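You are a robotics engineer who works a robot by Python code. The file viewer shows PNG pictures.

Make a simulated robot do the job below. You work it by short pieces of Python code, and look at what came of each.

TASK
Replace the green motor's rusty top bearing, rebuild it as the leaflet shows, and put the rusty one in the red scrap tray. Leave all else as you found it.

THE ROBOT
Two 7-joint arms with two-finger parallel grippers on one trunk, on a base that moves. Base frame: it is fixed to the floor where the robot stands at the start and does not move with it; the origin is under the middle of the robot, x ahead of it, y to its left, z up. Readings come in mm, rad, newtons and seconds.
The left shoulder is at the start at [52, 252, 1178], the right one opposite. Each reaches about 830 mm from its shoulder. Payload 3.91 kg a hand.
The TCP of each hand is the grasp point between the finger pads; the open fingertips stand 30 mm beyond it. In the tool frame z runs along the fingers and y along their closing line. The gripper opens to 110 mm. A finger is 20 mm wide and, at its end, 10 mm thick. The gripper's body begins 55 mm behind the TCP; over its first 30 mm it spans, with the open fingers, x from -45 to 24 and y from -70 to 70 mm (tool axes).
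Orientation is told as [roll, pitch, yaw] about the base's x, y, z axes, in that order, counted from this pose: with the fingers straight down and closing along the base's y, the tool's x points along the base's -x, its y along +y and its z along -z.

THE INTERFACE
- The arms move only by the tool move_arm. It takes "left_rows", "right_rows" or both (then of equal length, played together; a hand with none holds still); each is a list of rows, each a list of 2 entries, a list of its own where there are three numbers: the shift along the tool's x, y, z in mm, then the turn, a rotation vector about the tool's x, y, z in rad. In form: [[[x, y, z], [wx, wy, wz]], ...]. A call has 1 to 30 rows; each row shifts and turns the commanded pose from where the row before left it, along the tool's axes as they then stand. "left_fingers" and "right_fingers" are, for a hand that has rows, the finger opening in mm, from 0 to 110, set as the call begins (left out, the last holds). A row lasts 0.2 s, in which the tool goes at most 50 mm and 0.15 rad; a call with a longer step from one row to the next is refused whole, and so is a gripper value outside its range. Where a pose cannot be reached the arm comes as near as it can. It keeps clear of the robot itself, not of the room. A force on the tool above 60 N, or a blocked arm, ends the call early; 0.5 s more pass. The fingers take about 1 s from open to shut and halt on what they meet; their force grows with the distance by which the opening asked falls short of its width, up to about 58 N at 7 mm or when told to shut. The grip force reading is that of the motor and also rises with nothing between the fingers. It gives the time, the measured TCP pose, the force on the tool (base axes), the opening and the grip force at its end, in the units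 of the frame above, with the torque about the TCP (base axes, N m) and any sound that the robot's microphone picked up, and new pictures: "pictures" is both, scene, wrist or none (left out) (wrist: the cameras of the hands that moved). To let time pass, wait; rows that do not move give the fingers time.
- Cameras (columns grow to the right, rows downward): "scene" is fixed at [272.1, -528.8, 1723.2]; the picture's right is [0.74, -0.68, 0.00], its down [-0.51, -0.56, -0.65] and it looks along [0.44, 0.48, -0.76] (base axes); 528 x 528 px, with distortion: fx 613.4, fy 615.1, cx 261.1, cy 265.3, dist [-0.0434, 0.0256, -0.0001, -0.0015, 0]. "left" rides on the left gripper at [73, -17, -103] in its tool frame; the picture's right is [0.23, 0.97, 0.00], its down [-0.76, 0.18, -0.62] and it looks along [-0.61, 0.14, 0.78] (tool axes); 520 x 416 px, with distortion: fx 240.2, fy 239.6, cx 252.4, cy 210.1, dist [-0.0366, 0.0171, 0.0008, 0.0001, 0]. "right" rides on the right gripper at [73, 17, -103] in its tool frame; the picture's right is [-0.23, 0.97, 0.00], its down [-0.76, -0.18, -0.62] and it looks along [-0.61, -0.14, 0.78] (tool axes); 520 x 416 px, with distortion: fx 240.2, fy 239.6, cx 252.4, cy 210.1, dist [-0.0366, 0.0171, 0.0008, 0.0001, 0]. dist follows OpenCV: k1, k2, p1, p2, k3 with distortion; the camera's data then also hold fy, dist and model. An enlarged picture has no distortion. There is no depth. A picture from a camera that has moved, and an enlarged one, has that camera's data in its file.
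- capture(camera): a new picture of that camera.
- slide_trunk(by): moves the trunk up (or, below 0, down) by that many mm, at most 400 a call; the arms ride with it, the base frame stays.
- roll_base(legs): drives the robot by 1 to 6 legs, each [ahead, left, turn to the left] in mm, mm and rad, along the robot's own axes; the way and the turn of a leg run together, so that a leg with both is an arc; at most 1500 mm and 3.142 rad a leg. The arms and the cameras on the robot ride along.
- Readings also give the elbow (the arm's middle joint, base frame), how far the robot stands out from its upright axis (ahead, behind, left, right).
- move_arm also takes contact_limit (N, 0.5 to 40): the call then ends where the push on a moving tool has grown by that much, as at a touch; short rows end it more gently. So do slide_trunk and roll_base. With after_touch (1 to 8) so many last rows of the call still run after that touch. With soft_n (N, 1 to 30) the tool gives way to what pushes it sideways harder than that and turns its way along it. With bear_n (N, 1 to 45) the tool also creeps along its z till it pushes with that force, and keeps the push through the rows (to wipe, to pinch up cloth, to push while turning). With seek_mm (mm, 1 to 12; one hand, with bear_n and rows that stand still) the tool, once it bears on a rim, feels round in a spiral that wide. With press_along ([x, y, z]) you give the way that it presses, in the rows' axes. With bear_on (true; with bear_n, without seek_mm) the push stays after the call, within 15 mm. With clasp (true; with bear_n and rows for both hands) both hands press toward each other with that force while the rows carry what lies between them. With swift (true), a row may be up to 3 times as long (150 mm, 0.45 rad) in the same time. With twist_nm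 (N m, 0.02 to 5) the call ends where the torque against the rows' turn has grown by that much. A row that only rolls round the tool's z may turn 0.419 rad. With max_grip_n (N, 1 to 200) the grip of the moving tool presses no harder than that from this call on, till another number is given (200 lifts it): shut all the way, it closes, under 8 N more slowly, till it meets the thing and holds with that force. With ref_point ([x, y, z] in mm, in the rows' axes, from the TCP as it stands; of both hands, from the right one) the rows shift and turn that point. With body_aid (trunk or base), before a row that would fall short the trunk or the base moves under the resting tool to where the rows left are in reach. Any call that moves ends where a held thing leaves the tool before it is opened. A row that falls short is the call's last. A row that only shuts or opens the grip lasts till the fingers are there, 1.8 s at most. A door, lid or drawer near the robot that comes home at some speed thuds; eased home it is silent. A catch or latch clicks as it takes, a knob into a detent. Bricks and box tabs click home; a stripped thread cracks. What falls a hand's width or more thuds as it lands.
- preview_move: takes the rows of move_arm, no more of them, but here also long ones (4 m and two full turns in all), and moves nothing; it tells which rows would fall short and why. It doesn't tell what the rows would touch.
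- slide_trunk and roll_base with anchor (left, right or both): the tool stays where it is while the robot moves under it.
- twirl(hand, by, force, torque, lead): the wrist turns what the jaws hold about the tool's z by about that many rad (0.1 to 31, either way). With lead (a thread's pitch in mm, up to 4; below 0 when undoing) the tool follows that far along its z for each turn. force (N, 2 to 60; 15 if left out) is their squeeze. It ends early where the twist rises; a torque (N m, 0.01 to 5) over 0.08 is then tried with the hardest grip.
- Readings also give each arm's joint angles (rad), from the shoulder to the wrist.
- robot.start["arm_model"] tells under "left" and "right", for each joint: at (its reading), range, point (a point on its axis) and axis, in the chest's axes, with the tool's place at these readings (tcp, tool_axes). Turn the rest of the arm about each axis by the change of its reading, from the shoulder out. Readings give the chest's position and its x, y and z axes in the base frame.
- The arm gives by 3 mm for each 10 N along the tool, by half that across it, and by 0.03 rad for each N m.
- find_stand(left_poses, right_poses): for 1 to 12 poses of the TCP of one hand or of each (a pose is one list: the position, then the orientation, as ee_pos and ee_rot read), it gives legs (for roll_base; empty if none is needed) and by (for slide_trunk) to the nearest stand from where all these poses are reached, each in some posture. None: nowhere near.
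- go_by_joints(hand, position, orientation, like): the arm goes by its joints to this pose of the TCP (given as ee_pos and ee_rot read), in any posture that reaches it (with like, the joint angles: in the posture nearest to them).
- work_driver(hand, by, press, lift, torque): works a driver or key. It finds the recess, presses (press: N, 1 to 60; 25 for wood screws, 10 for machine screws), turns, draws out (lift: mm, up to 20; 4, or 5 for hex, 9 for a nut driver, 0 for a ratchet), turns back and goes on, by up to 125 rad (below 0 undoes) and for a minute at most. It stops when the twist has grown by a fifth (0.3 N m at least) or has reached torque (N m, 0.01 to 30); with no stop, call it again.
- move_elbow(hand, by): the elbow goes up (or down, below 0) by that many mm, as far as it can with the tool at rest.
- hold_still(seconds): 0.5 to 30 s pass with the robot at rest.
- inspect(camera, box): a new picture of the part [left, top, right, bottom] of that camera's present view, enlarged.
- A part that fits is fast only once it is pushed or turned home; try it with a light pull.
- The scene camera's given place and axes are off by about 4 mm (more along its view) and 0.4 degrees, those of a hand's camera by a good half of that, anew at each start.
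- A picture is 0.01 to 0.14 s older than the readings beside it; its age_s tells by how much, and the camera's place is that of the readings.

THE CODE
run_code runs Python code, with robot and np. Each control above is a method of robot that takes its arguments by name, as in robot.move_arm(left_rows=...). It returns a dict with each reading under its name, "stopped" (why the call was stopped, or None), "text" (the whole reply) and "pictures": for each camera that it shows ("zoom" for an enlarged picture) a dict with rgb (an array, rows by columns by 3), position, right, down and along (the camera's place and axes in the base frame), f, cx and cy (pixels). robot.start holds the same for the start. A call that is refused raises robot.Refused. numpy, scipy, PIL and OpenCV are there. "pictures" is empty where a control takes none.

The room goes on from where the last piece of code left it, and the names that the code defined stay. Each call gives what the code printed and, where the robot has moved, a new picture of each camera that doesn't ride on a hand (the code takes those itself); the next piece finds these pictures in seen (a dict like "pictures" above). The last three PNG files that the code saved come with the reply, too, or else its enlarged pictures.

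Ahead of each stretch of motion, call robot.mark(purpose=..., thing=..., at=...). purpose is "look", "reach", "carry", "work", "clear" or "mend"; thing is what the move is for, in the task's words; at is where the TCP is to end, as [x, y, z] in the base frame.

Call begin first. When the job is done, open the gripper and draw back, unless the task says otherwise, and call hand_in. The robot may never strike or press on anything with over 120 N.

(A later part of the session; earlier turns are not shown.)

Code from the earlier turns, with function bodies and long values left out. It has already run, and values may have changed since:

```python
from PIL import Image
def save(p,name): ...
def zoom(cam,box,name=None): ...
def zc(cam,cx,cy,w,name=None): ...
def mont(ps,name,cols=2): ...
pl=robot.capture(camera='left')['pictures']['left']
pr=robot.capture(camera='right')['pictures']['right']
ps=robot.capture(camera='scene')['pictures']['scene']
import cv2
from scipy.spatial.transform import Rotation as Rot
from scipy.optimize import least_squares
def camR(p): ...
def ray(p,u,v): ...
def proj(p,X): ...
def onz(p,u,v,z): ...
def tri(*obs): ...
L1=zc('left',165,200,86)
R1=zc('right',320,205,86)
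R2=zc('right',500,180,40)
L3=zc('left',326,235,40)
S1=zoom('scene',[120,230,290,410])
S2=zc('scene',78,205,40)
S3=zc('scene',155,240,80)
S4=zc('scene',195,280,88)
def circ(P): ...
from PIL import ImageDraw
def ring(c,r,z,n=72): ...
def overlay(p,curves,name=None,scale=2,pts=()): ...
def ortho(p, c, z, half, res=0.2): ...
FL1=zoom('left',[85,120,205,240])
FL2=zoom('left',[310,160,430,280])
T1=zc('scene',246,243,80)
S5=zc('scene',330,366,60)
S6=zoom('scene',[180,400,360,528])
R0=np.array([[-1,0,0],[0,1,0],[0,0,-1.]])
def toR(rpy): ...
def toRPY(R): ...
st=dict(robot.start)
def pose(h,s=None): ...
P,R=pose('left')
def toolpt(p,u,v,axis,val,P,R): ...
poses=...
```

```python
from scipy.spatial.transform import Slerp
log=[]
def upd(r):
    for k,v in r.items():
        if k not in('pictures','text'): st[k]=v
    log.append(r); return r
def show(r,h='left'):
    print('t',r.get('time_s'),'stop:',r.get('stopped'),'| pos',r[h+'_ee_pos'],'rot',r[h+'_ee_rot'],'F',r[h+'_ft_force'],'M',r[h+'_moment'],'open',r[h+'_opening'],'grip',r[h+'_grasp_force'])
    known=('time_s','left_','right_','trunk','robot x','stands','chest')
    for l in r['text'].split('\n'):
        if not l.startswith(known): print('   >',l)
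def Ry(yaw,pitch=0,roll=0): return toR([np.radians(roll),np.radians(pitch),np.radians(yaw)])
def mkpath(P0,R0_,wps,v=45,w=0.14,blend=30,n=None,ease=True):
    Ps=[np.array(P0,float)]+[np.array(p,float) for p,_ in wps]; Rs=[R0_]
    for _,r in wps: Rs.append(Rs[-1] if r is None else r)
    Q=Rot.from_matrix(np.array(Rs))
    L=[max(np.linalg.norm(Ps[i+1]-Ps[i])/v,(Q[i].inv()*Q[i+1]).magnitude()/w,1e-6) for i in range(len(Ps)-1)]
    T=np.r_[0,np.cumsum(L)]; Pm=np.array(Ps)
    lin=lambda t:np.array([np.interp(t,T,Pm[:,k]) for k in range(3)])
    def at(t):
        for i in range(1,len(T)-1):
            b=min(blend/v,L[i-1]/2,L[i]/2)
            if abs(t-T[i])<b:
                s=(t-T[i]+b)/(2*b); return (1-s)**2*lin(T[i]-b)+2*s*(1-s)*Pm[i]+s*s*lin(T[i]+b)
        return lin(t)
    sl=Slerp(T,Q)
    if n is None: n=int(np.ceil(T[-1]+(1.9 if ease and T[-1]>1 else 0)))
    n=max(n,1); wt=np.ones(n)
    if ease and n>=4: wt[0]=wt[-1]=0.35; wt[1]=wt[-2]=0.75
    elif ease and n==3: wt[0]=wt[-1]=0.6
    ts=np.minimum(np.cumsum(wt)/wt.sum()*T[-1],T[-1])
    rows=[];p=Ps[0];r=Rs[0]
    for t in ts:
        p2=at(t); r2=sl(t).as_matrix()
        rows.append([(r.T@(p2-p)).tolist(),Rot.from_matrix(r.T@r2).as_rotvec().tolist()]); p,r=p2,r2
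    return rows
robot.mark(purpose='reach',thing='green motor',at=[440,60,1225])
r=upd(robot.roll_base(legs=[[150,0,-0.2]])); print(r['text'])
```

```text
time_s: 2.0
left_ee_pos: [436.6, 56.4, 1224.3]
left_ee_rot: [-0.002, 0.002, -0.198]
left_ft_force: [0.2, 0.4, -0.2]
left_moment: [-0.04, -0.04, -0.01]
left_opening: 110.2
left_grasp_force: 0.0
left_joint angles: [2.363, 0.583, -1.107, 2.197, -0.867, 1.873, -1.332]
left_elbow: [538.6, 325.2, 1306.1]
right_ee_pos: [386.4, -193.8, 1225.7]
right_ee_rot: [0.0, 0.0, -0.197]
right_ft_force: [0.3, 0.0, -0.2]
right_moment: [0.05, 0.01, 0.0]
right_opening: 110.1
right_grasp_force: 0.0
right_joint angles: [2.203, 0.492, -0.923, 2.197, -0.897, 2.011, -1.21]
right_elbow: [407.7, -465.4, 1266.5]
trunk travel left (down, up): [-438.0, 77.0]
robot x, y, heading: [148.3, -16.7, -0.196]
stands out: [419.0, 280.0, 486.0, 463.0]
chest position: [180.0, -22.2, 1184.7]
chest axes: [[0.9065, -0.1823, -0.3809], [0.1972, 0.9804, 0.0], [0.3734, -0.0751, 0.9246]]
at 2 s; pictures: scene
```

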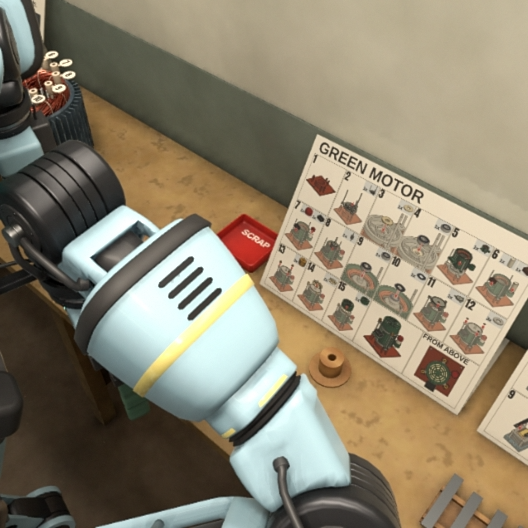

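```python
pl1=robot.capture(camera='left')['pictures']['left']; pr1=robot.capture(camera='right')['pictures']['right']
mont([pl1,pr1],'a.png')
for h,p in (('left',pl1),('right',pr1)):
    P,R=pose(h); print(R.T@(p['position']-P), (camR(p)@R).round(4).tolist())
print(proj(pl1,[600,-24,1000]),proj(pr1,[600,-24,1000]))
Rpark=Ry(78,-55); print(Rpark)
Ppark=np.array([600,-24,1012])+235*np.array([np.cos(np.radians(258)),np.sin(np.radians(258)),0]);print(Ppark)
rr=mkpath(*pose('right'),[(Ppark,Rpark)])
print(len(rr)); print(robot.preview_move(right_rows=rr)['text'])
lr=mkpath(*pose('left'),[([600,-24,1100],Ry(0))])
print(robot.preview_move(left_rows=lr)['text'])
```

```text
[  72.56  -17.78 -104.22] [[0.2263, 0.9741, 0.0005], [-0.7604, 0.1769, -0.6249], [-0.6088, 0.141, 0.7807]]
[  74.63   17.33 -102.6 ] [[-0.229, 0.9734, 0.0007], [-0.7604, -0.1784, -0.6244], [-0.6077, -0.1435, 0.7811]]
[[202.59 197.8 ]] [[403.88 180.22]]
[[-0.12 -0.98  0.17]
 [-0.56  0.21  0.8 ]
 [-0.82  0.   -0.57]]
[ 551.14 -253.86 1012.  ]
15
right hand would fall short: row 11, 12, 13, 14, 15 (row 11: joint 7 at its end (1 is at the shoulder); short by 11.0 mm and 0.087 rad; another posture of the arm reaches the last pose; with body_aid the robot looks for a place from which the rows are in reach)
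every row is in reach
at 2 s; pictures: scene, a.png
```

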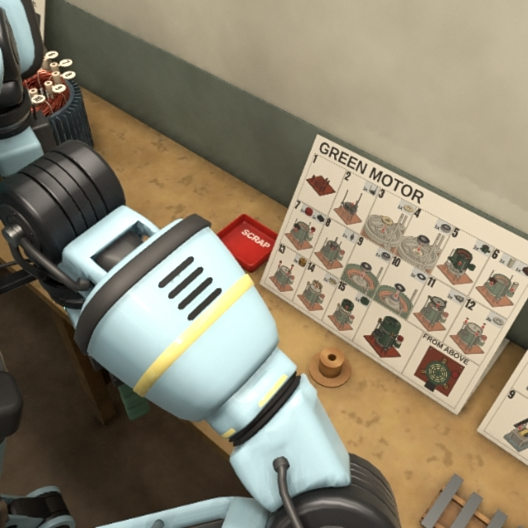

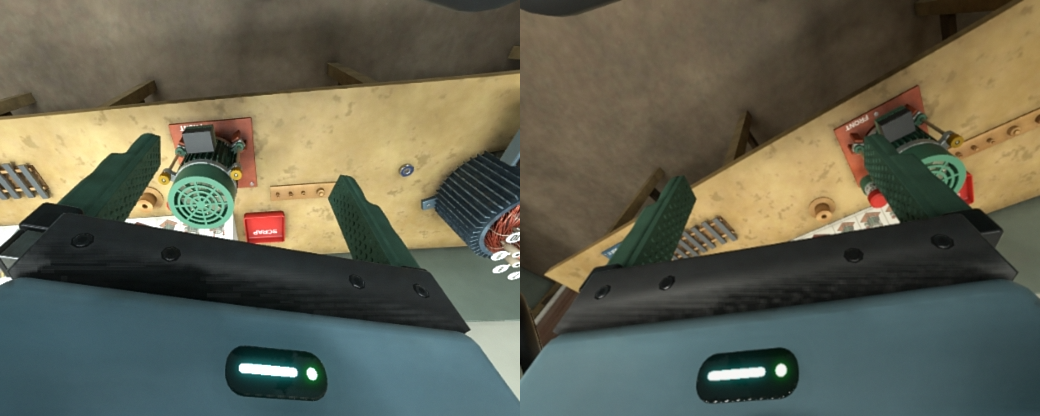

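```python
AM=robot.start['arm_model']
def chest(s=None):
    s=s or st
    A=np.array(s['chest axes']).T; U,_,Vt=np.linalg.svd(A); return np.array(s['chest position']),U@Vt
def fk(h,q,s=None,pts=False):
    m=AM[h]; Rr=np.eye(3); t=np.zeros(3); J=[]
    for i in range(7):
        a=np.array(m['axis'][i]);a=a/np.linalg.norm(a);p=np.array(m['point'][i]); J.append(Rr@p+t)
        Ri=Rot.from_rotvec(a*(q[i]-m['at'][i])).as_matrix()
        t=t+Rr@(p-Ri@p); Rr=Rr@Ri
    c,C=chest(s); A=np.array(m['tool_axes']).T; U,_,Vt=np.linalg.svd(A);A=U@Vt
    P=c+C@(Rr@np.array(m['tcp'])+t); R=C@Rr@A
    return (P,R,[c+C@j for j in J]) if pts else (P,R)
CAM={'left':np.array([73,-17,-103.]),'right':np.array([73,17,-103.])}
for s,pp in ((robot.start,(pl,pr)),(st,(pl1,pr1))):
    for h,p in zip(('left','right'),pp):
        P,R=fk(h,s[h+'_joint angles'],s); print(h,'fk',P,toRPY(R)*1000,'read',s[h+'_ee_pos'],s[h+'_ee_rot'],'cam',p['position']-R@CAM[h],(camR(p)@R).round(4).tolist())
def ik(h,P,R,q0):
    rg=np.array(AM[h]['range'])
    def f(q):
        p,r=fk(h,q); return np.r_[(p-P),300*Rot.from_matrix(r.T@R).as_rotvec(),0.5*(q-q0)]
    s=least_squares(f,np.clip(q0,rg[:,0]+.11,rg[:,1]-.11),bounds=(rg[:,0]+.1,rg[:,1]-.1)); return s.x,np.linalg.norm(s.fun[:6])
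for yaw,pit in ((78,-55),(60,-55),(78,-40),(60,-40)):
  for roll in (0,45,90,-45,-90):
    Rp=Ry(yaw,pit)
    # roll about the camera's line of sight
    ax=Rp@np.array([-0.61,-0.14,0.78]); Rp=Rot.from_rotvec(ax/np.linalg.norm(ax)*np.radians(roll)).as_matrix()@Rp
    cam=np.array([600,-24,1012+(0 if pit==-55 else 90)])+360*np.array([np.cos(np.radians(180+yaw)),np.sin(np.radians(180+yaw)),0])
    Pp=cam-Rp@CAM['right']
    rr=mkpath(*pose('right'),[(Pp,Rp)])
    q,e=ik('right',Pp,Rp,np.array(st['right_joint angles']))
    print(yaw,pit,roll,Pp,len(rr),robot.preview_move(right_rows=rr)['text'][:110],q,round(e,1),fk('right',q,pts=True)[2][3])
```

```text
left fk [ 270.1   128.28 1224.71] [-0.98 -0.21  1.46] read [270.6, 127.6, 1225.7] [-0.003, 0.0, 0.001] cam [ 272.1   126.21 1225.5 ] [[0.2278, 0.9737, -0.0004], [-0.7618, 0.178, -0.6229], [-0.6064, 0.1422, 0.7823]]
right fk [ 269.18 -127.18 1225.55] [-1.11 -2.32  1.5 ] read [270.7, -127.8, 1225.1] [0.0, -0.002, -0.001] cam [ 270.16 -127.8  1225.49] [[-0.2265, 0.974, -0.0009], [-0.7624, -0.1778, -0.6222], [-0.6061, -0.1402, 0.7829]]
left fk [ 437.85   56.48 1223.97] [  -0.97   -0.86 -197.02] read [436.6, 56.4, 1224.3] [-0.002, 0.002, -0.198] cam [ 437.18   55.67 1225.75] [[0.2253, 0.9743, 0.0008], [-0.7624, 0.1768, -0.6225], [-0.6067, 0.1396, 0.7826]]
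right fk [ 386.57 -193.78 1224.8 ] [  -1.1    -2.97 -196.97] read [386.4, -193.8, 1225.7] [0.0, 0.0, -0.197] cam [ 385.14 -193.33 1225.54] [[-0.229, 0.9734, 0.0003], [-0.7623, -0.1792, -0.6219], [-0.6054, -0.1427, 0.7831]]
78 -55 0 [ 568.03 -256.18 1012.72] 15 right hand would fall short: row 11, 12, 13, 14, 15 (row 11: joint 7 at its end (1 is at the shoulder); short  [ 2.4   0.79 -2.47  1.95 -2.76 -0.43 -2.14] 67.0 [ 334.17 -537.47 1261.67]
78 -55 45 [ 564.28 -254.94 1015.07] 14 right hand would fall short: row 12, 13, 14 (row 12: joint 6, 7 at its end (1 is at the shoulder); short by 20 [ 0.97  0.28 -0.08  1.87 -1.3   1.91 -2.9 ] 100.0 [ 326.74 -398.92  924.14]
78 -55 90 [ 563.14 -254.78 1019.52] 15 every row is in reach [ 0.97  0.34 -0.26  1.37 -0.87  1.85 -2.9 ] 0.0 [ 320.76 -413.87  927.92]
78 -55 -45 [ 572.19 -257.77 1013.85] 18 right hand would fall short: row 9, 10, 11, 12, 13, 14, 15, 16, 17, 18 (row 9: joint 4 at its end (1 is at the [ 2.42  1.05 -2.37  2.24 -2.75  0.11 -2.9 ] 0.0 [ 265.36 -579.73 1239.  ]
78 -55 -90 [ 574.33 -258.77 1017.79] 21 right hand would fall short: row 5, 6, 7, 8, 9, 10, 11, 12, 13, 14, 15, 16, 17, 18, 19, 20, 21 (row 5: the arm [ 2.69  0.83 -2.34  2.41 -2.76  0.63 -2.9 ] 163.3 [ 292.3  -537.88 1321.1 ]
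60 -55 0 [ 497.84 -234.94 1012.72] 13 right hand would fall short: row 4, 5, 6, 7, 8, 9, 10, 11, 12, 13 (row 4: the arm would meet the robot's body; [ 2.54  1.06 -2.47  2.41 -1.91  0.16 -2.9 ] 14.6 [ 251.7  -581.19 1254.18]
60 -55 45 [ 494.66 -232.6  1015.07] 13 right hand would fall short: row 12, 13 (row 12: joint 7 at its end (1 is at the shoulder); short by 6.0 mm an [ 0.72  0.17  0.11  2.18 -1.5   1.91 -2.9 ] 41.3 [ 267.1  -357.87  876.5 ]
60 -55 90 [ 493.63 -232.09 1019.52] 15 every row is in reach [ 0.57  0.22  0.06  1.9  -1.11  1.65 -2.71] 0.0 [ 219.42 -363.08  863.27]
60 -55 -45 [ 501.32 -237.73 1013.85] 16 right hand would fall short: row 4, 5, 6, 7, 8, 9, 10, 11, 12, 13, 14, 15, 16 (row 4: the arm would meet the r [ 1.95  1.16 -1.89  2.41 -2.76  0.55 -2.9 ] 57.7 [ 246.15 -592.21 1165.12]
60 -55 -90 [ 503.04 -239.34 1017.79] 19 right hand would fall short: row 4, 5, 6, 7, 8, 9, 10, 11, 12, 13, 14, 15, 16, 17, 18, 19 (row 4: the arm woul [ 2.44 -0.17 -2.47  2.41 -2.76  1.91 -2.03] 138.8 [ 456.95 -258.5  1304.61]
78 -40 0 [ 567.17 -260.21 1070.02] 14 right hand would fall short: row 11, 12, 13, 14 (row 11: joint 7 at its end (1 is at the shoulder); short by 1 [ 2.71  0.74 -2.47  2.31 -1.78  0.26 -2.9 ] 117.6 [ 307.78 -519.42 1336.72]
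78 -40 45 [ 563.54 -258.39 1072.18] 13 right hand would fall short: row 12, 13 (row 12: joint 6, 7 at its end (1 is at the shoulder); short by 8.0 mm [ 1.19  0.43 -0.29  1.8  -1.25  1.91 -2.9 ] 52.4 [ 357.35 -448.82  984.58]
78 -40 90 [ 562.64 -257.09 1076.49] 14 every row is in reach [ 1.11  0.46 -0.35  1.51 -0.89  1.78 -2.65] 0.0 [ 338.1  -452.57  968.75]
78 -40 -45 [ 571.4  -261.48 1071.29] 18 right hand would fall short: row 15, 16, 18 (row 15: joint 1, 7 at its end (1 is at the shoulder); short by 15 [ 2.71  0.84 -2.47  2.34 -2.53  0.36 -2.9 ] 41.5 [ 287.26 -540.58 1321.05]
78 -40 -90 [ 573.76 -261.47 1075.23] 21 right hand would fall short: row 6, 7, 8, 9, 10, 11, 12, 13, 14, 15, 16, 17, 18, 19, 20, 21 (row 6: the arm wo [ 2.87  0.66 -2.46  2.41 -2.76  0.65 -2.9 ] 115.2 [ 296.04 -494.1  1379.39]
60 -40 0 [ 495.79 -238.5  1070.02] 12 right hand would fall short: row 12 (row 12: joint 7 at its end (1 is at the shoulder); short by 9.0 mm and 0. [ 2.41  1.04 -1.93  2.41 -1.57  0.76 -2.9 ] 35.4 [ 270.35 -574.84 1252.03]
60 -40 45 [ 492.9  -235.65 1072.18] 11 every row is in reach [ 0.99  0.7  -0.3   2.14 -1.26  1.54 -2.84] 0.0 [ 274.48 -510.81  979.19]
60 -40 90 [ 492.44 -234.14 1076.49] 13 every row is in reach [ 0.73  0.37  0.    2.04 -1.15  1.6  -2.35] 0.0 [ 254.16 -416.12  894.31]
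60 -40 -45 [ 499.42 -241.02 1071.29] 16 right hand would fall short: row 6, 7, 8, 9, 10, 11, 12, 13, 14, 15, 16 (row 6: the arm would meet the robot's [ 2.86  0.79 -2.47  2.41 -2.18  0.54 -2.9 ] 58.0 [ 273.83 -525.59 1356.18]
60 -40 -90 [ 501.66 -241.74 1075.23] 20 right hand would fall short: row 6, 7, 8, 9, 10, 11, 12, 13, 14, 15, 16, 17, 18, 19, 20 (row 6: the arm would  [ 2.7   0.6  -2.36  2.41 -2.76  0.97 -2.9 ] 120.5 [ 337.08 -484.57 1353.88]
at 2 s; pictures: scene
```

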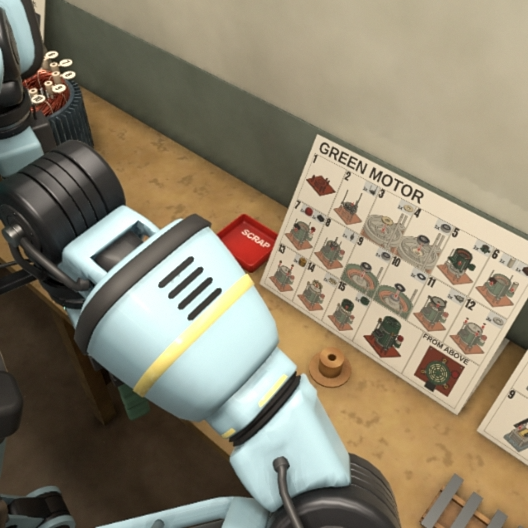

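```python
La=zc('left',205,175,120); Lb=zc('left',305,192,100); Lc=zc('left',405,170,40); Ld=zc('left',265,227,60)
Ra=zc('right',400,160,150)
cmd={h:pose(h) for h in ('left','right')}
cmd['left']=(np.array([437.1,56.3,1224.7]),toR([0,0,-0.197])); cmd['right']=(np.array([386.1,-193.7,1225.3]),toR([0,0,-0.197]))
def apply(h,rows):
    p,r=cmd[h]
    for d,w in rows: p=p+r@np.array(d); r=r@Rot.from_rotvec(w).as_matrix()
    cmd[h]=(p,r)
def move(wps,h='left',fingers=None,v=45,w=0.14,blend=30,n=None,ease=True,still=0,quiet=False,**kw):
    rows=mkpath(*cmd[h],wps,v=v,w=w,blend=blend,n=n,ease=ease)+[[[0,0,0],[0,0,0]]]*still
    a={h+'_rows':rows}
    if fingers is not None: a[h+'_fingers']=fingers
    r=upd(robot.move_arm(**a,**kw)); apply(h,rows)
    if not quiet: show(r,h); print('   cmd',cmd[h][0],np.degrees(toRPY(cmd[h][1])),'read-cmd',pose(h)[0]-cmd[h][0])
    return r
yaw=77
Rp=Ry(yaw,-51); ax=Rp@np.array([-0.61,-0.14,0.78]); Rp=Rot.from_rotvec(ax/np.linalg.norm(ax)*np.radians(90)).as_matrix()@Rp
Pp=np.array([600,-24,1025])+360*np.array([np.cos(np.radians(180+yaw)),np.sin(np.radians(180+yaw)),0])-Rp@CAM['right']
rr=mkpath(*cmd['right'],[(Pp,Rp)]); lr=mkpath(*cmd['left'],[([600,-24,1085],Ry(6))],n=len(rr))
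pv=robot.preview_move(left_rows=lr,right_rows=rr)['text'];print(pv,Pp,Rp)
if 'short' not in pv:
    robot.mark(purpose='reach',thing='fan cowl of the green motor',at=[600,-24,1085])
    r=upd(robot.move_arm(left_rows=lr,right_rows=rr,pictures='wrist')); apply('left',lr);apply('right',rr); print(r['text'])
    mont([r['pictures']['left'],r['pictures']['right'],La,Ra],'a.png')
```

```text
every row is in reach [ 559.16 -253.89 1023.67] [[-0.95 -0.05 -0.29]
 [-0.29 -0.11  0.95]
 [-0.08  0.99  0.1 ]]
time_s: 5.5
left_ee_pos: [601.3, -23.7, 1084.3]
left_ee_rot: [-0.004, 0.002, 0.107]
left_ft_force: [-1.0, 0.4, 0.5]
left_moment: [0.03, 0.02, -0.02]
left_opening: 110.2
left_grasp_force: 0.1
left_joint angles: [2.182, 0.468, -1.543, 1.822, -1.347, 1.641, -1.471]
left_elbow: [570.0, 283.0, 1247.9]
right_ee_pos: [558.6, -253.6, 1023.6]
right_ee_rot: [1.667, -0.077, 0.296]
right_ft_force: [-0.3, -0.2, 0.8]
right_moment: [-0.03, 0.01, 0.02]
right_opening: 110.1
right_grasp_force: 0.1
right_joint angles: [1.04, 0.536, -0.52, 1.429, -0.714, 1.677, -2.981]
right_elbow: [313.1, -465.7, 962.6]
left joints allow a turn about the tool's z of: [1.571, -5.061]
right joints allow a turn about the tool's z of: [6.283, -0.175]
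trunk travel left (down, up): [-438.0, 77.0]
robot x, y, heading: [148.5, -16.7, -0.196]
stands out: [598.0, 280.0, 434.0, 487.0]
chest position: [181.1, -20.9, 1186.6]
chest axes: [[0.9062, -0.1823, -0.3815], [0.1973, 0.9804, 0.0], [0.374, -0.0752, 0.9244]]
at 5 s; pictures: scene, a.png
```

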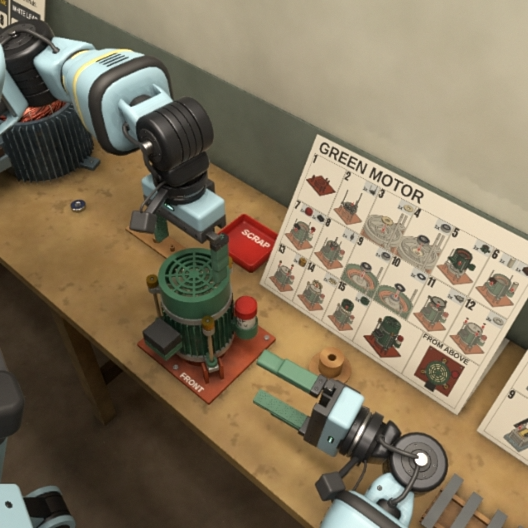

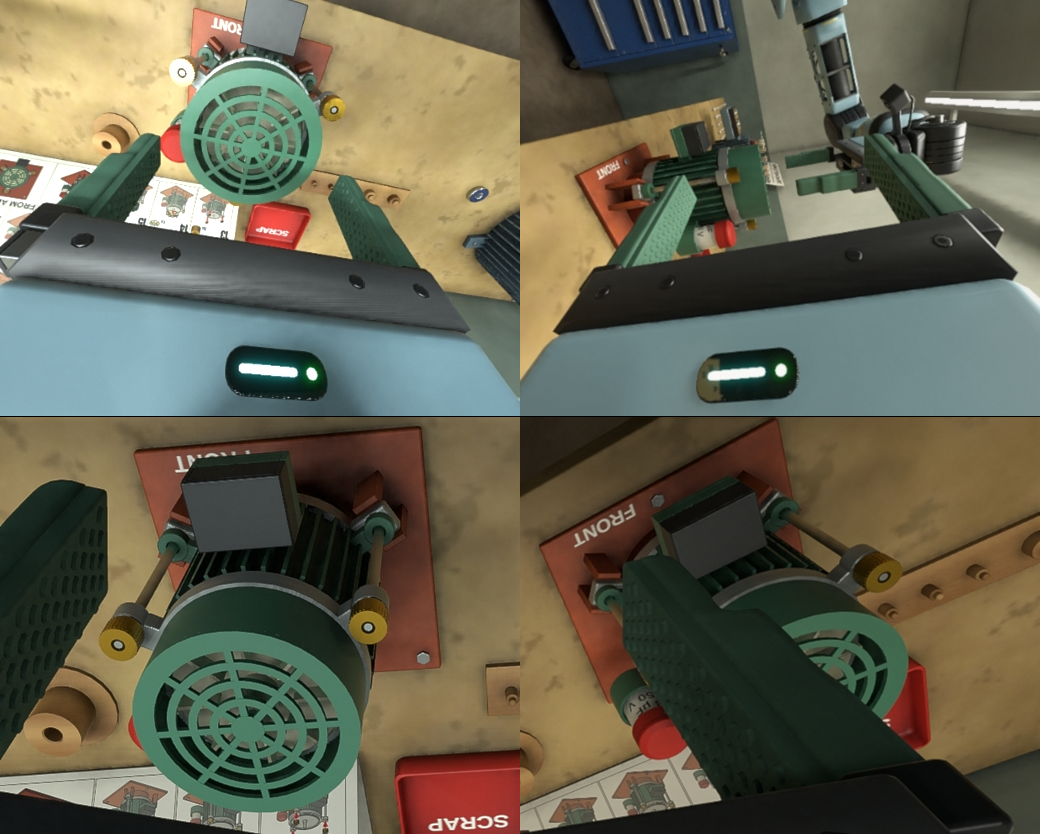

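```python
def shot(cam,cx,cy,w):
    p=zc(cam,cx,cy,w); p['cmd']=(cmd['left'][0].copy(),cmd['left'][1].copy()); p['cam']=cam; p['read']=pose('left'); return p
def big(p,s=2):
    a=np.asarray(p['rgb']).astype('uint8'); return {'rgb':cv2.resize(a,None,fx=s,fy=s,interpolation=cv2.INTER_CUBIC)}
Le=shot('left',255,133,190); Re=shot('right',265,185,150); Se=shot('scene',190,255,110)
save(big(Le),'a.png');save(big(Re),'b.png');save(big(Se),'c.png')
```

```text
at 5 s; pictures: a.png, b.png, c.png
```

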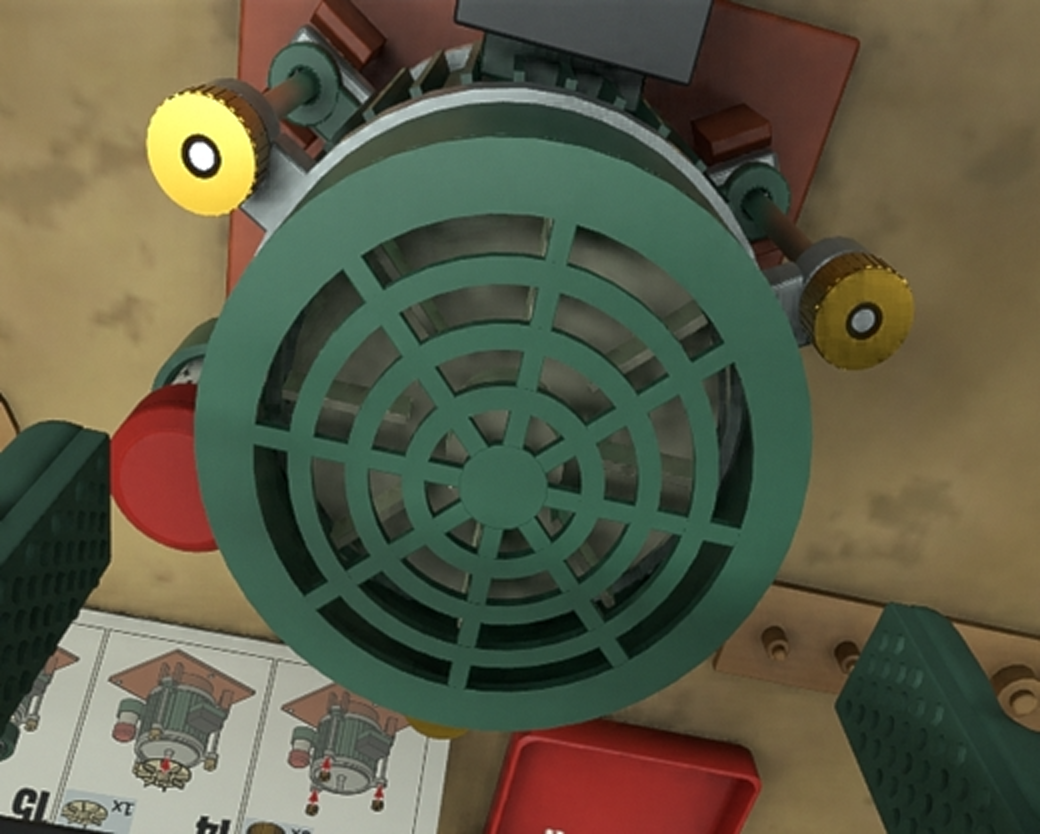

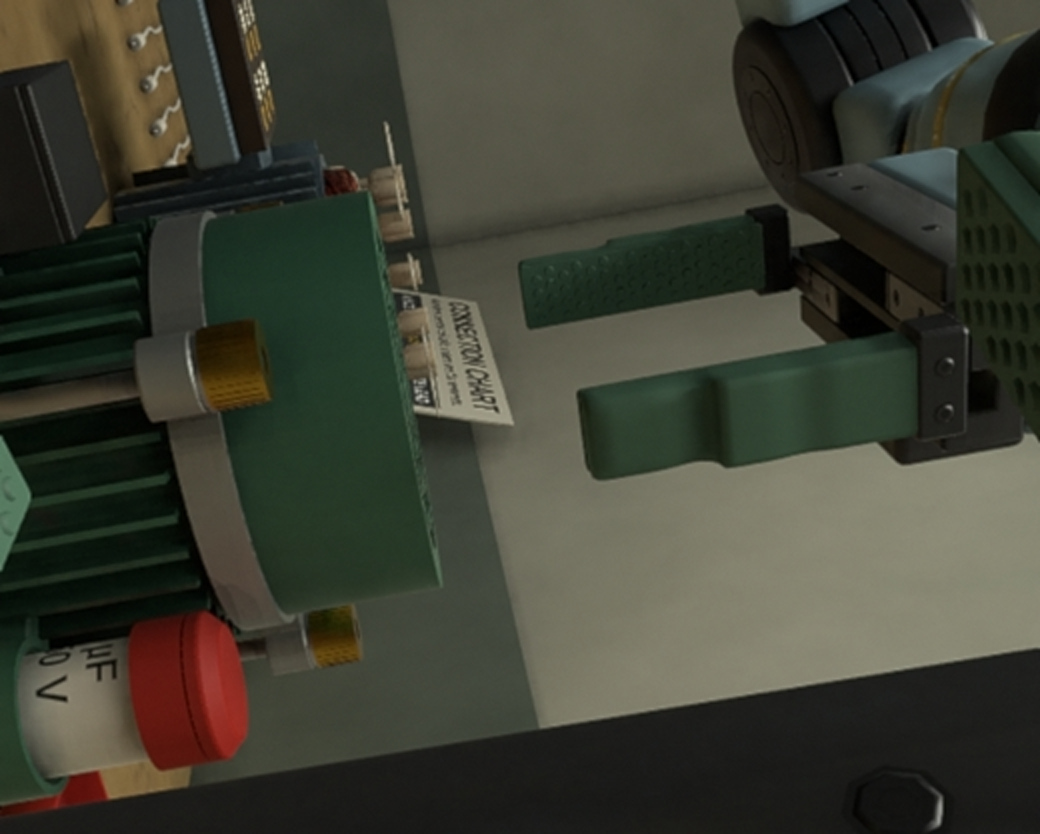

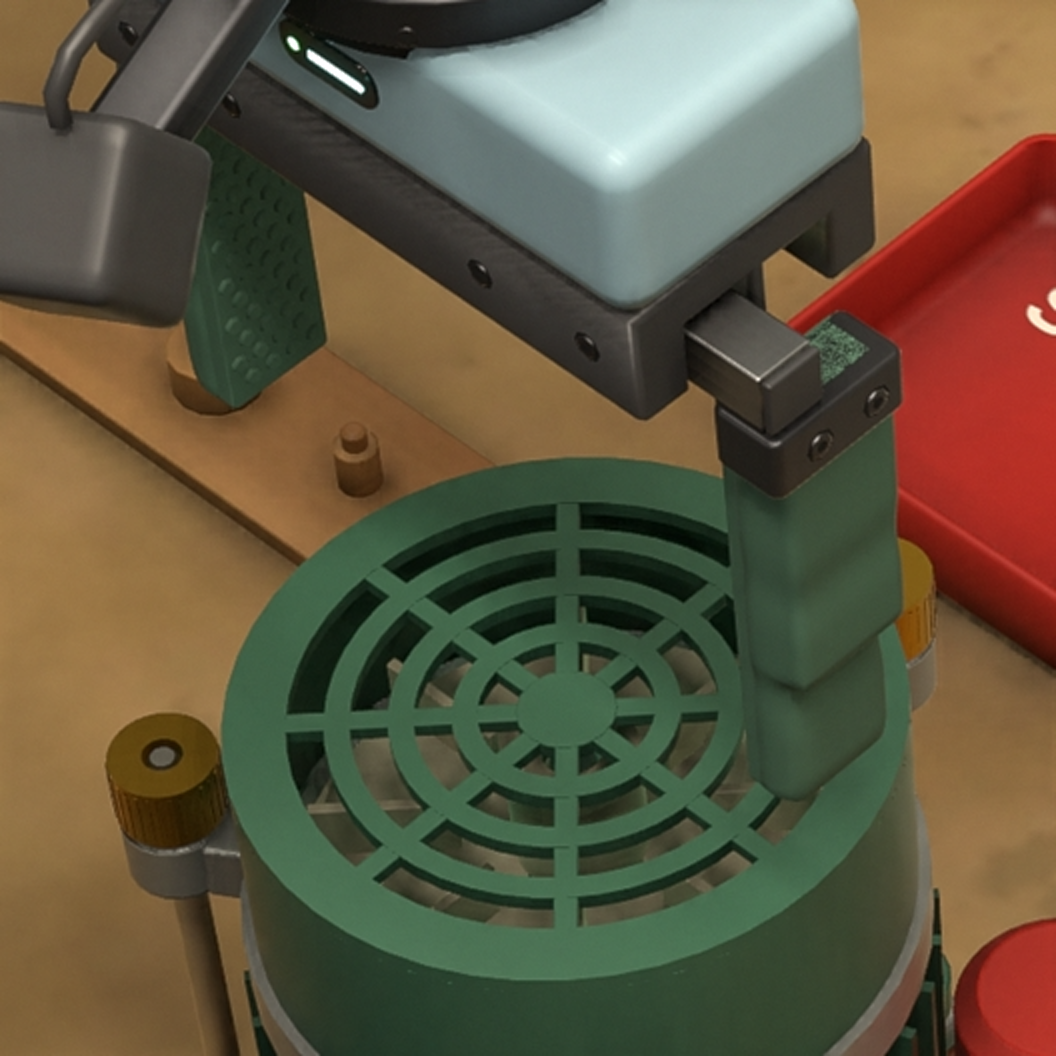

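```python
def mount(h):
    s=1 if h=='left' else -1
    al=np.array([-73,17*s,94.]);al/=np.linalg.norm(al); ri=np.array([17*s,73,0.]);ri/=np.linalg.norm(ri)
    return np.array([ri,np.cross(al,ri),al])
MN={h:mount(h) for h in('left','right')}
def handfromcam(h,p):
    R=camR(p).T@MN[h]; return np.array(p['position'])-R@CAM[h],R
def avgpose(L): return np.mean([p for p,_ in L],0),Rot.from_matrix(np.array([r for _,r in L])).mean().as_matrix()
HP={}   # pose name -> (hand,P,R,sigma)
def reg(name,h,p,s=None,sig=0.45):
    HP[name]=(h,*avgpose([handfromcam(h,p),pose(h,s)]),sig)
reg('L0','left',pl,robot.start,1.0);reg('R0','right',pr,robot.start,1.0)
reg('L1','left',pl1,log[0]);reg('R1','right',pr1,log[0]);reg('L2','left',Le);reg('R2','right',Re)
OBS=[] # (pic, posename or 'S', point, u, v, sigma px)
def ob(p,pn,d,s=1,off=(0,0),sig=1.0):
    for k,(u,v) in d.items(): OBS.append((p,pn,k,(u-off[0]+0.5)/s-0.5,(v-off[1]+0.5)/s-0.5,sig))
ob(S1,'S',dict(nL=(108,143),nR=(272,265),nB=(328,87),boltF=(178,402),FL=(66,334),FR=(276,507)),sig=1.2)
ob(S4,'S',dict(hub=(258,228),nL=(5,256),nB=(453,144),nR=(340,506),p3=(125,54)))
ob(S3,'S',dict(p5=(166,151),p4=(277,228),p3=(374,296)))
ob(S2,'S',dict(brg=(262,251)),sig=2)
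ob(Se,'S',{'hub':(566,708),'nL':(162,756),'p3':(353,433),'@L2:a':(236,408),'@L2:b':(326,342)},2)
ob(L1,'L0',dict(boltF=(256,106),FL=(436,99),boltBL=(417,336)),sig=1.2); ob(L3,'L0',dict(brg=(256,214)),sig=2)
ob(R1,'R0',dict(boltF=(236,108),FR=(64,131)),sig=1.2); ob(R2,'R0',dict(brg=(357,193)),sig=3)
ob(La,'L1',dict(hub=(246,732),nR=(119,637),nL=(368,627),boltBL=(423,658),p1=(513,697),FR=(135,451),FL=(422,427)),off=(0,417))
ob(Ra,'R1',dict(nL=(882,575),boltF=(657,500),p1=(892,613),p2=(938,596),p3=(985,576),FL=(777,420),FR=(540,546)),off=(520,417))
ob(Le,'L2',{'hub':(503,487),'nR':(201,156),'nL':(863,320),'p1':(780,651),'FL':(859,40),'@L2:c':(108,434),'@L2:d':(110,566),'@L2:a':(887,605),'@L2:b':(836,707)},2,sig=0.7)
ob(Re,'R2',{'nR':(261,360),'@L2:a':(520,262),'@L2:b':(528,328)},2,sig=0.8)
SC0=(np.array(ps['position']),camR(ps))
CAL={'left':np.zeros(6),'right':np.zeros(6),'S':np.zeros(6),'fin':np.array([9.6,55.1,30.])}
DP={}; PT={}
def hp(pn,dp=None):
    h,P,R,_=HP[pn]; d=(dp or DP).get(pn,np.zeros(6)); return P+d[:3],Rot.from_rotvec(d[3:]).as_matrix()@R
def camat(h,P,R,cal=None):
    c=(cal or CAL)[h]; return P+R@(CAM[h]+c[:3]), MN[h]@Rot.from_rotvec(c[3:]).as_matrix()@R.T
def setcam(p,pos,Rc):
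    q=dict(p); q['position']=pos;q['right'],q['down'],q['along']=Rc; return q
def fix(p,pn,cal=None,dp=None):
    cal=cal or CAL
    if pn=='S': return setcam(p,SC0[0]+cal['S'][:3],SC0[1]@Rot.from_rotvec(cal['S'][3:]).as_matrix())
    return setcam(p,*camat(HP[pn][0],*hp(pn,dp),cal))
FS={'a':(1,1),'b':(-1,1),'c':(1,-1),'d':(-1,-1)}
EXTRA=[]
def BA(verbose=True):
    names=sorted({o[2] for o in OBS if o[2][0]!='@'}); names=[n for n in names if len({o[1] for o in OBS if o[2]==n})>1]
    for n in names:
        if n not in PT: PT[n]=tri(*[(fix(o[0],o[1]),o[3],o[4]) for o in OBS if o[2]==n])[0]
    pns=list(HP); use=[o for o in OBS if o[2] in names or o[2][0]=='@']
    x0=np.r_[CAL['left'],CAL['right'],CAL['S'],CAL['fin'],np.ravel([DP.get(k,np.zeros(6)) for k in pns]),np.ravel([PT[n] for n in names])]
    def un(x):
        cal={'left':x[:6],'right':x[6:12],'S':x[12:18],'fin':x[18:21]}; dp={k:x[21+6*i:27+6*i] for i,k in enumerate(pns)}
        o=21+6*len(pns); return cal,dp,{n:x[o+3*i:o+3*i+3] for i,n in enumerate(names)}
    def f(x):
        cal,dp,pt=un(x); res=[]; cache={}
        for p,pn,k,u,v,sg in use:
            if k[0]=='@':
                hn,c=k[1:].split(':'); P,R=hp(hn,dp); X=P+R@(cal['fin']*np.array([*FS[c],1]))
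            else: X=pt[k]
            if pn not in cache:
                q=fix(p,pn,cal,dp); cache[pn]=(q['position'],np.array([q['right'],q['down'],q['along']]))
            c_=cache[pn][1]@(X-cache[pn][0]); res+=[(p['f']*c_[0]/c_[2]+p['cx']-u)/sg,(p['f']*c_[1]/c_[2]+p['cy']-v)/sg]
        for h in('left','right'): res+=list(cal[h][:3]/2)+list(cal[h][3:]/0.004)
        res+=list(cal['S'][:3]/4)+list(cal['S'][3:]/0.006)+list((cal['fin']-[9.6,55.1,30])/[.6,.3,.4])
        for k in pns: res+=list(dp[k][:3]/HP[k][3])+list(dp[k][3:]/0.0012)
        for e in EXTRA: res+=list(e(pt))
        return np.array(res)
    s=least_squares(f,x0,x_scale='jac',loss='soft_l1',f_scale=2); cal,dp,pt=un(s.x); CAL.update(cal);DP.update(dp);PT.update(pt)
    if verbose:
        for k in('left','right','S'): print(k,CAL[k][:3],CAL[k][3:]*1000)
        print('fin',CAL['fin']); 
        for n in names: print(n,PT[n],end='; ')
        print(); print('big res',[(o[1],o[2],s.fun[2*i:2*i+2].round(1).tolist()) for i,o in enumerate(use) if np.abs(s.fun[2*i:2*i+2]).max()>1.8],'rms',np.sqrt((s.fun[:2*len(use)]**2).mean()))
BA()
for k in HP: print(k,DP[k][:3],DP[k][3:]*1000)
P,R=hp('L2'); print('hand',P,np.degrees(toRPY(R)),'hub in tool',R.T@(PT['hub']-P))
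```

```text
left [-0.87  1.63  0.81] [-3.4   3.04 -1.59]
right [-1.19 -0.64 -1.38] [1.57 0.19 1.52]
S [-0.51 -1.7  -3.36] [-0.01  5.73 -1.4 ]
fin [ 9.66 55.44 29.87]
FL [521.2   54.79 823.04]; FR [ 540.5  -118.94  823.85]; boltBL [677.11  60.42 833.02]; boltF [540.05 -31.92 831.51]; brg [630.7  427.14 828.81]; hub [ 603.54  -24.25 1015.44]; nL [562.32  32.21 987.25]; nR [576.08 -87.73 986.66]; p1 [707.91 127.09 835.68]; p3 [700.9  190.21 838.99]; 
big res [('L1', 'hub', [0.8, -3.5]), ('L1', 'nR', [0.1, 6.3]), ('R2', '@L2:a', [0.2, 2.7])] rms 0.9924623153409136
L0 [-0.29 -0.72 -0.29] [-0.6   0.35 -0.19]
R0 [-0.35 -0.07 -0.48] [-0.16  0.37 -0.05]
L1 [ 0.18  0.03 -0.01] [-0.3  -0.91  0.52]
R1 [0.01 0.03 0.05] [0.21 0.28 0.22]
L2 [-0.2   0.19  0.2 ] [ 0.32  0.36 -0.45]
R2 [ 0.16 -0.06 -0.04] [ 0.19  0.15 -0.62]
hand [ 600.65  -24.16 1084.76] [-0.16  0.09  6.13] hub in tool [-2.97 -0.2  69.32]
at 5 s; pictures: none, as the robot has not moved
```

```python
from scipy.ndimage import map_coordinates, gaussian_filter
def edgefit(p,c,r,z,win=1.5,ang=(0,360),n=120,fixr=False,it=2,sm=0.8,ret=False):
    img=gaussian_filter(np.asarray(p['rgb']).astype(float),(sm,sm,0)); c=np.array(c[:2],float)
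    for _ in range(it):
        t=np.radians(np.linspace(*ang,n,endpoint=False)); s=np.linspace(-win,win,61); E=[]
        for a in t:
            X=np.c_[c[0]+(r+s)*np.cos(a),c[1]+(r+s)*np.sin(a),np.full(len(s),z)]; uv=proj(p,X)
            if uv.min()<1 or uv[:,0].max()>img.shape[1]-2 or uv[:,1].max()>img.shape[0]-2: continue
            v=np.stack([map_coordinates(img[...,k],[uv[:,1],uv[:,0]],order=3,prefilter=False) for k in range(3)],1)
            g=np.linalg.norm(np.gradient(v,axis=0),axis=1); k=g.argmax()
            if 1<k<59: E.append([*X[k,:2],g[k]])
        E=np.array(E); E=E[E[:,2]>0.2*np.median(E[:,2])]
        f=lambda x:np.linalg.norm(E[:,:2]-x[:2],axis=1)-(r if fixr else x[2])
        so=least_squares(f,[*c,r],loss='cauchy',f_scale=0.1); c=so.x[:2]; r=r if fixr else so.x[2]
    return c,round(float(r),2),round(float(np.median(np.abs(so.fun))),3),len(E)
Lf=fix(Le,'L2'); Sf=fix(S4,'S'); Rf=fix(Re,'R2')
for z in (1014.5,1015.4,1016.5):
    print(z,edgefit(Lf,PT['hub'],53.7,z,2.5),edgefit(Sf,PT['hub'],53.7,z,2.5),edgefit(fix(La,'L1'),PT['hub'],53.7,z,2.5))
def rotview(p):  # right camera, upright
    return {'rgb':np.ascontiguousarray(np.rot90(np.asarray(p['rgb']),1))}
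c=PT['hub']
save(rotview(overlay(Rf,[ring(c,53.7,1015.4),ring(c,53.7,975.4),ring(PT['nR'],9,987),ring(PT['nR'],9,974)])),'a.png')
```

```text
1014.5 (array([603.93, -23.83]), 53.75, 0.074, 113) (array([604.05, -23.47]), 53.9, 0.073, 120) (array([604.71, -24.24]), 54.06, 0.079, 110)
1015.4 (array([603.53, -23.95]), 53.47, 0.071, 112) (array([603.62, -24.12]), 53.83, 0.011, 120) (array([604.02, -24.01]), 53.91, 0.077, 111)
1016.5 (array([603.08, -24.1 ]), 53.12, 0.073, 113) (array([603.1 , -24.91]), 53.74, 0.013, 120) (array([603.17, -23.73]), 53.72, 0.082, 111)
at 5 s; pictures: a.png
```

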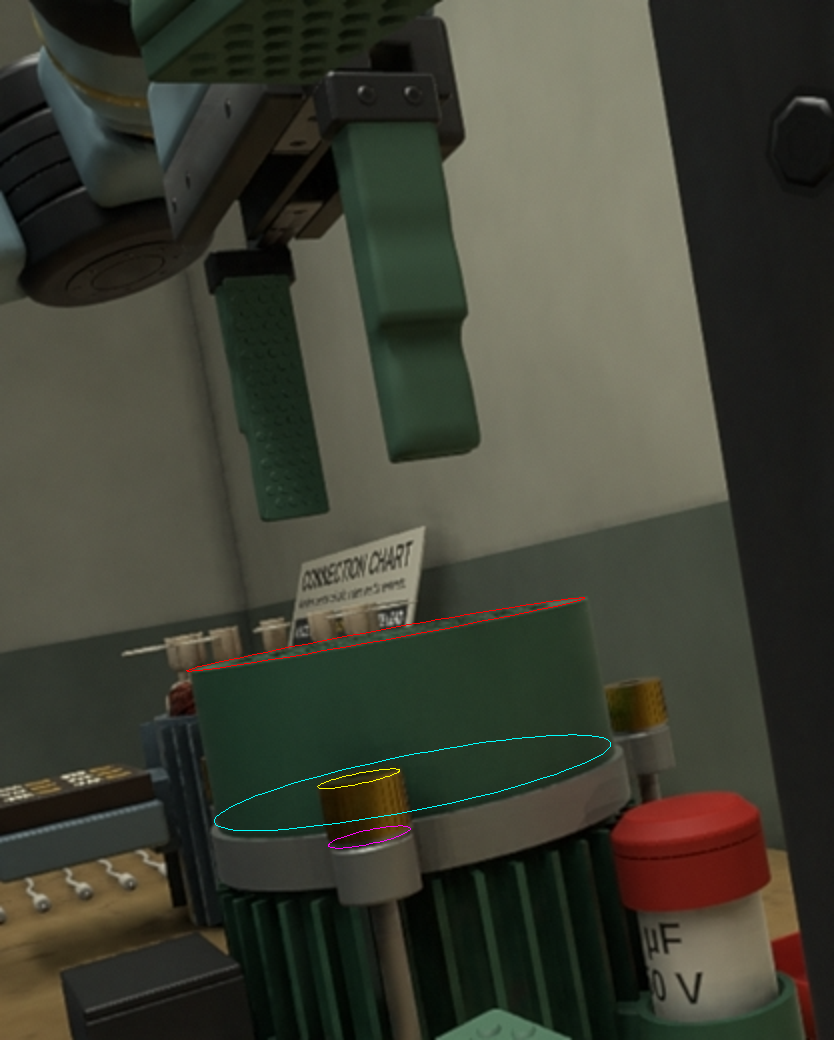

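```python
for z in (900,950,1000): print('blue box',onz(FL2,875-528,240,z),onz(FL2,920-528,183,z))
robot.mark(purpose='reach',thing='fan cowl of the green motor',at=[603,-24,1020])
r=move([([603,-23.85,1060],None),([603,-23.85,1020],None)],v=12,contact_limit=8)
if not r['stopped']:
    r=move([(cmd['left'][0],None)],fingers=0,max_grip_n=40,still=2)
Lg=shot('left',255,170,260); Rg=shot('right',245,185,130)
mont([Lg,rotview(Rg)],'a.png')
```

```text
blue box [508.51 543.52 900.  ] [455.05 541.87 900.  ]
blue box [472.41 492.85 950.  ] [425.18 491.38 950.  ]
blue box [ 436.3   442.17 1000.  ] [ 395.31  440.9  1000.  ]
t 8.2 stop: stopped in row 6 (left hand): the force on the tool changed by as much as was asked; the commanded pose now lies on the row's line, as far along as the tool got | pos [602.5, -24.1, 1042.4] rot [0.002, 0.002, 0.105] F [-0.1, -0.7, -0.8] M [0.01, 0.01, 0.02] open 110.2 grip 0.0
   > left joints allow a turn about the tool's z of: [1.396, -4.538]
   > stopped in row 6 (left hand): the force on the tool changed by as much as was asked; the commanded pose now lies on the row's line, as far along as the tool got
   cmd [ 603.    -23.85 1020.  ] [0. 0. 6.] read-cmd [-0.5  -0.25 22.4 ]
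at 8 s; pictures: scene, a.png
```

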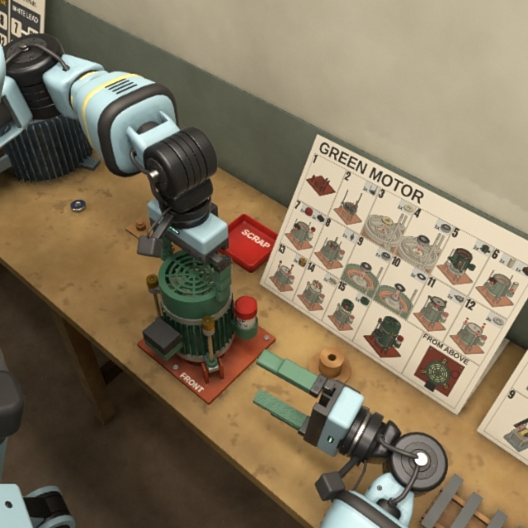

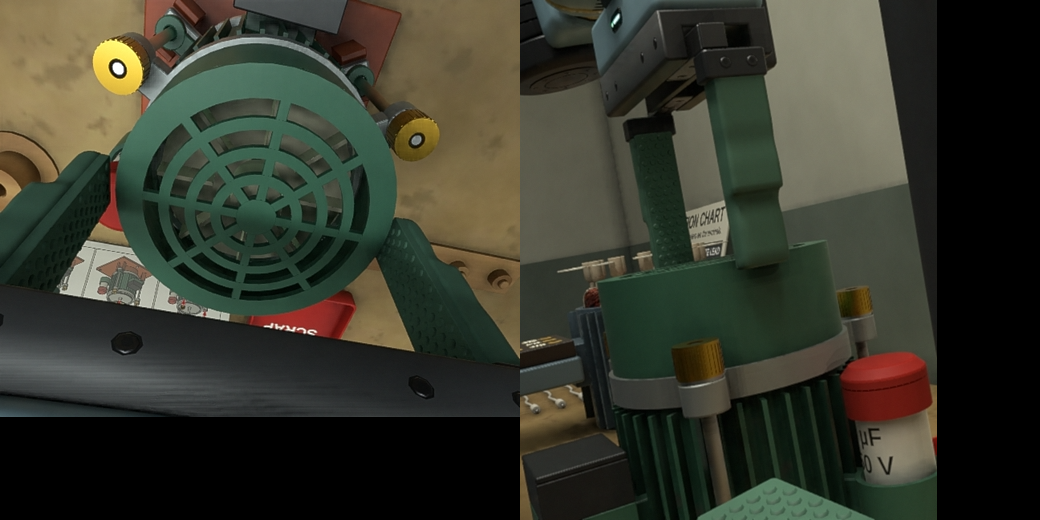

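```python
def sync(h='left',axes=(0,1,2)):
    p=cmd[h][0].copy(); m=pose(h)[0]
    for a in axes: p[a]=m[a]
    cmd[h]=(p,cmd[h][1])
sync(axes=(2,))
def lcam(p):  # left picture with calibrated mount, pose = mean of readings
    P,R=avgpose([handfromcam('left',p),p['read']]); q=setcam(p,*camat('left',P,R)); q['hand']=(P,R); return q
def tcam(p):  # left picture in an upright tool frame: origin at the fingertips' middle, x ahead, y left, z up
    return setcam(p,*camat('left',np.array([0,0,30.]),R0))
q=lcam(Lg); print(q['hand'][0],np.degrees(toRPY(q['hand'][1])))
for z in (1,2,3,4): print(z,edgefit(tcam(Lg),(0,0),53.7,z,3,ang=(110,250)),edgefit(tcam(Lg),(0,0),53.7,z,3))
A=shot('left',165,160,70);B=shot('left',335,195,70)
fl=lambda y,z:np.array([[-10,y,z],[10,y,z]])
mont([overlay(tcam(p),[ring((0,0),53.7,2.6),fl(55,0),fl(-55,0),fl(55,2.6),fl(-55,2.6)],scale=1) for p in (A,B)]+[A,B],'a.png')
```

```text
[ 603.38  -24.74 1042.58] [0.09 0.12 6.05]
1 (array([-9.58,  0.08]), 47.81, 0.712, 115) (array([2.42, 1.15]), 54.54, 0.096, 113)
2 (array([1.71, 1.09]), 54.01, 0.079, 112) (array([1.85, 1.02]), 54.12, 0.096, 112)
3 (array([1.13, 0.97]), 53.59, 0.081, 111) (array([1.29, 0.91]), 53.7, 0.089, 112)
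4 (array([0.57, 0.84]), 53.18, 0.088, 111) (array([0.71, 0.77]), 53.29, 0.092, 112)
at 8 s; pictures: a.png
```

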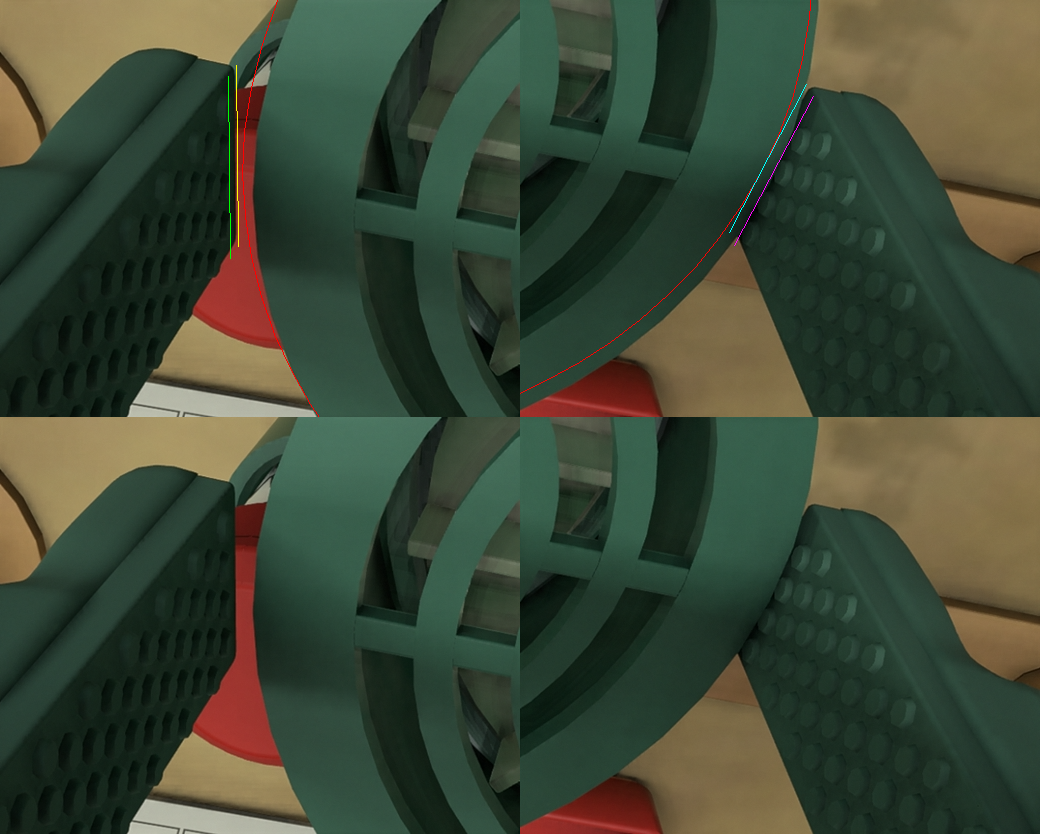

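```python
def tw(d,h='left'):  # upright tool-frame offset -> world vector
    return cmd[h][1]@R0.T@np.array([d[0],d[1],d[2] if len(d)>2 else 0.])
p=cmd['left'][0]+tw((1.0,0.9))
r=move([(p-[0,0,1],None),([p[0],p[1],1021],None)],v=4,blend=1,contact_limit=12)
if not r['stopped']:
    Lh=shot('left',255,190,260); print(edgefit(tcam(Lh),(0,0),53.7,24,3,ang=(100,260)))
    r=move([(cmd['left'][0],None)],fingers=0,max_grip_n=40,still=2)
Lg=shot('left',255,190,260); Rg=shot('right',245,185,130)
mont([Lg,rotview(Rg)],'a.png')
```

```text
t 10.2 stop: None | pos [603.2, -23.9, 1019.2] rot [0.002, 0.002, 0.105] F [-0.2, -0.4, 0.1] M [-0.01, -0.02, -0.01] open 110.2 grip 0.1
   > left joints allow a turn about the tool's z of: [1.396, -4.538]
   cmd [ 603.9   -22.85 1021.  ] [0. 0. 6.] read-cmd [-0.7  -1.05 -1.8 ]
(array([0.33, 0.61]), 54.39, 0.088, 116)
t 11.2 stop: None | pos [603.2, -23.5, 1019.1] rot [0.002, 0.002, 0.105] F [0.1, 0.8, 0.5] M [0.03, 0.01, -0.04] open 107.3 grip 34.1
   > left joints allow a turn about the tool's z of: [1.396, -4.538]
   cmd [ 603.9   -22.85 1021.  ] [0. 0. 6.] read-cmd [-0.7  -0.65 -1.9 ]
at 11 s; pictures: scene, a.png
```

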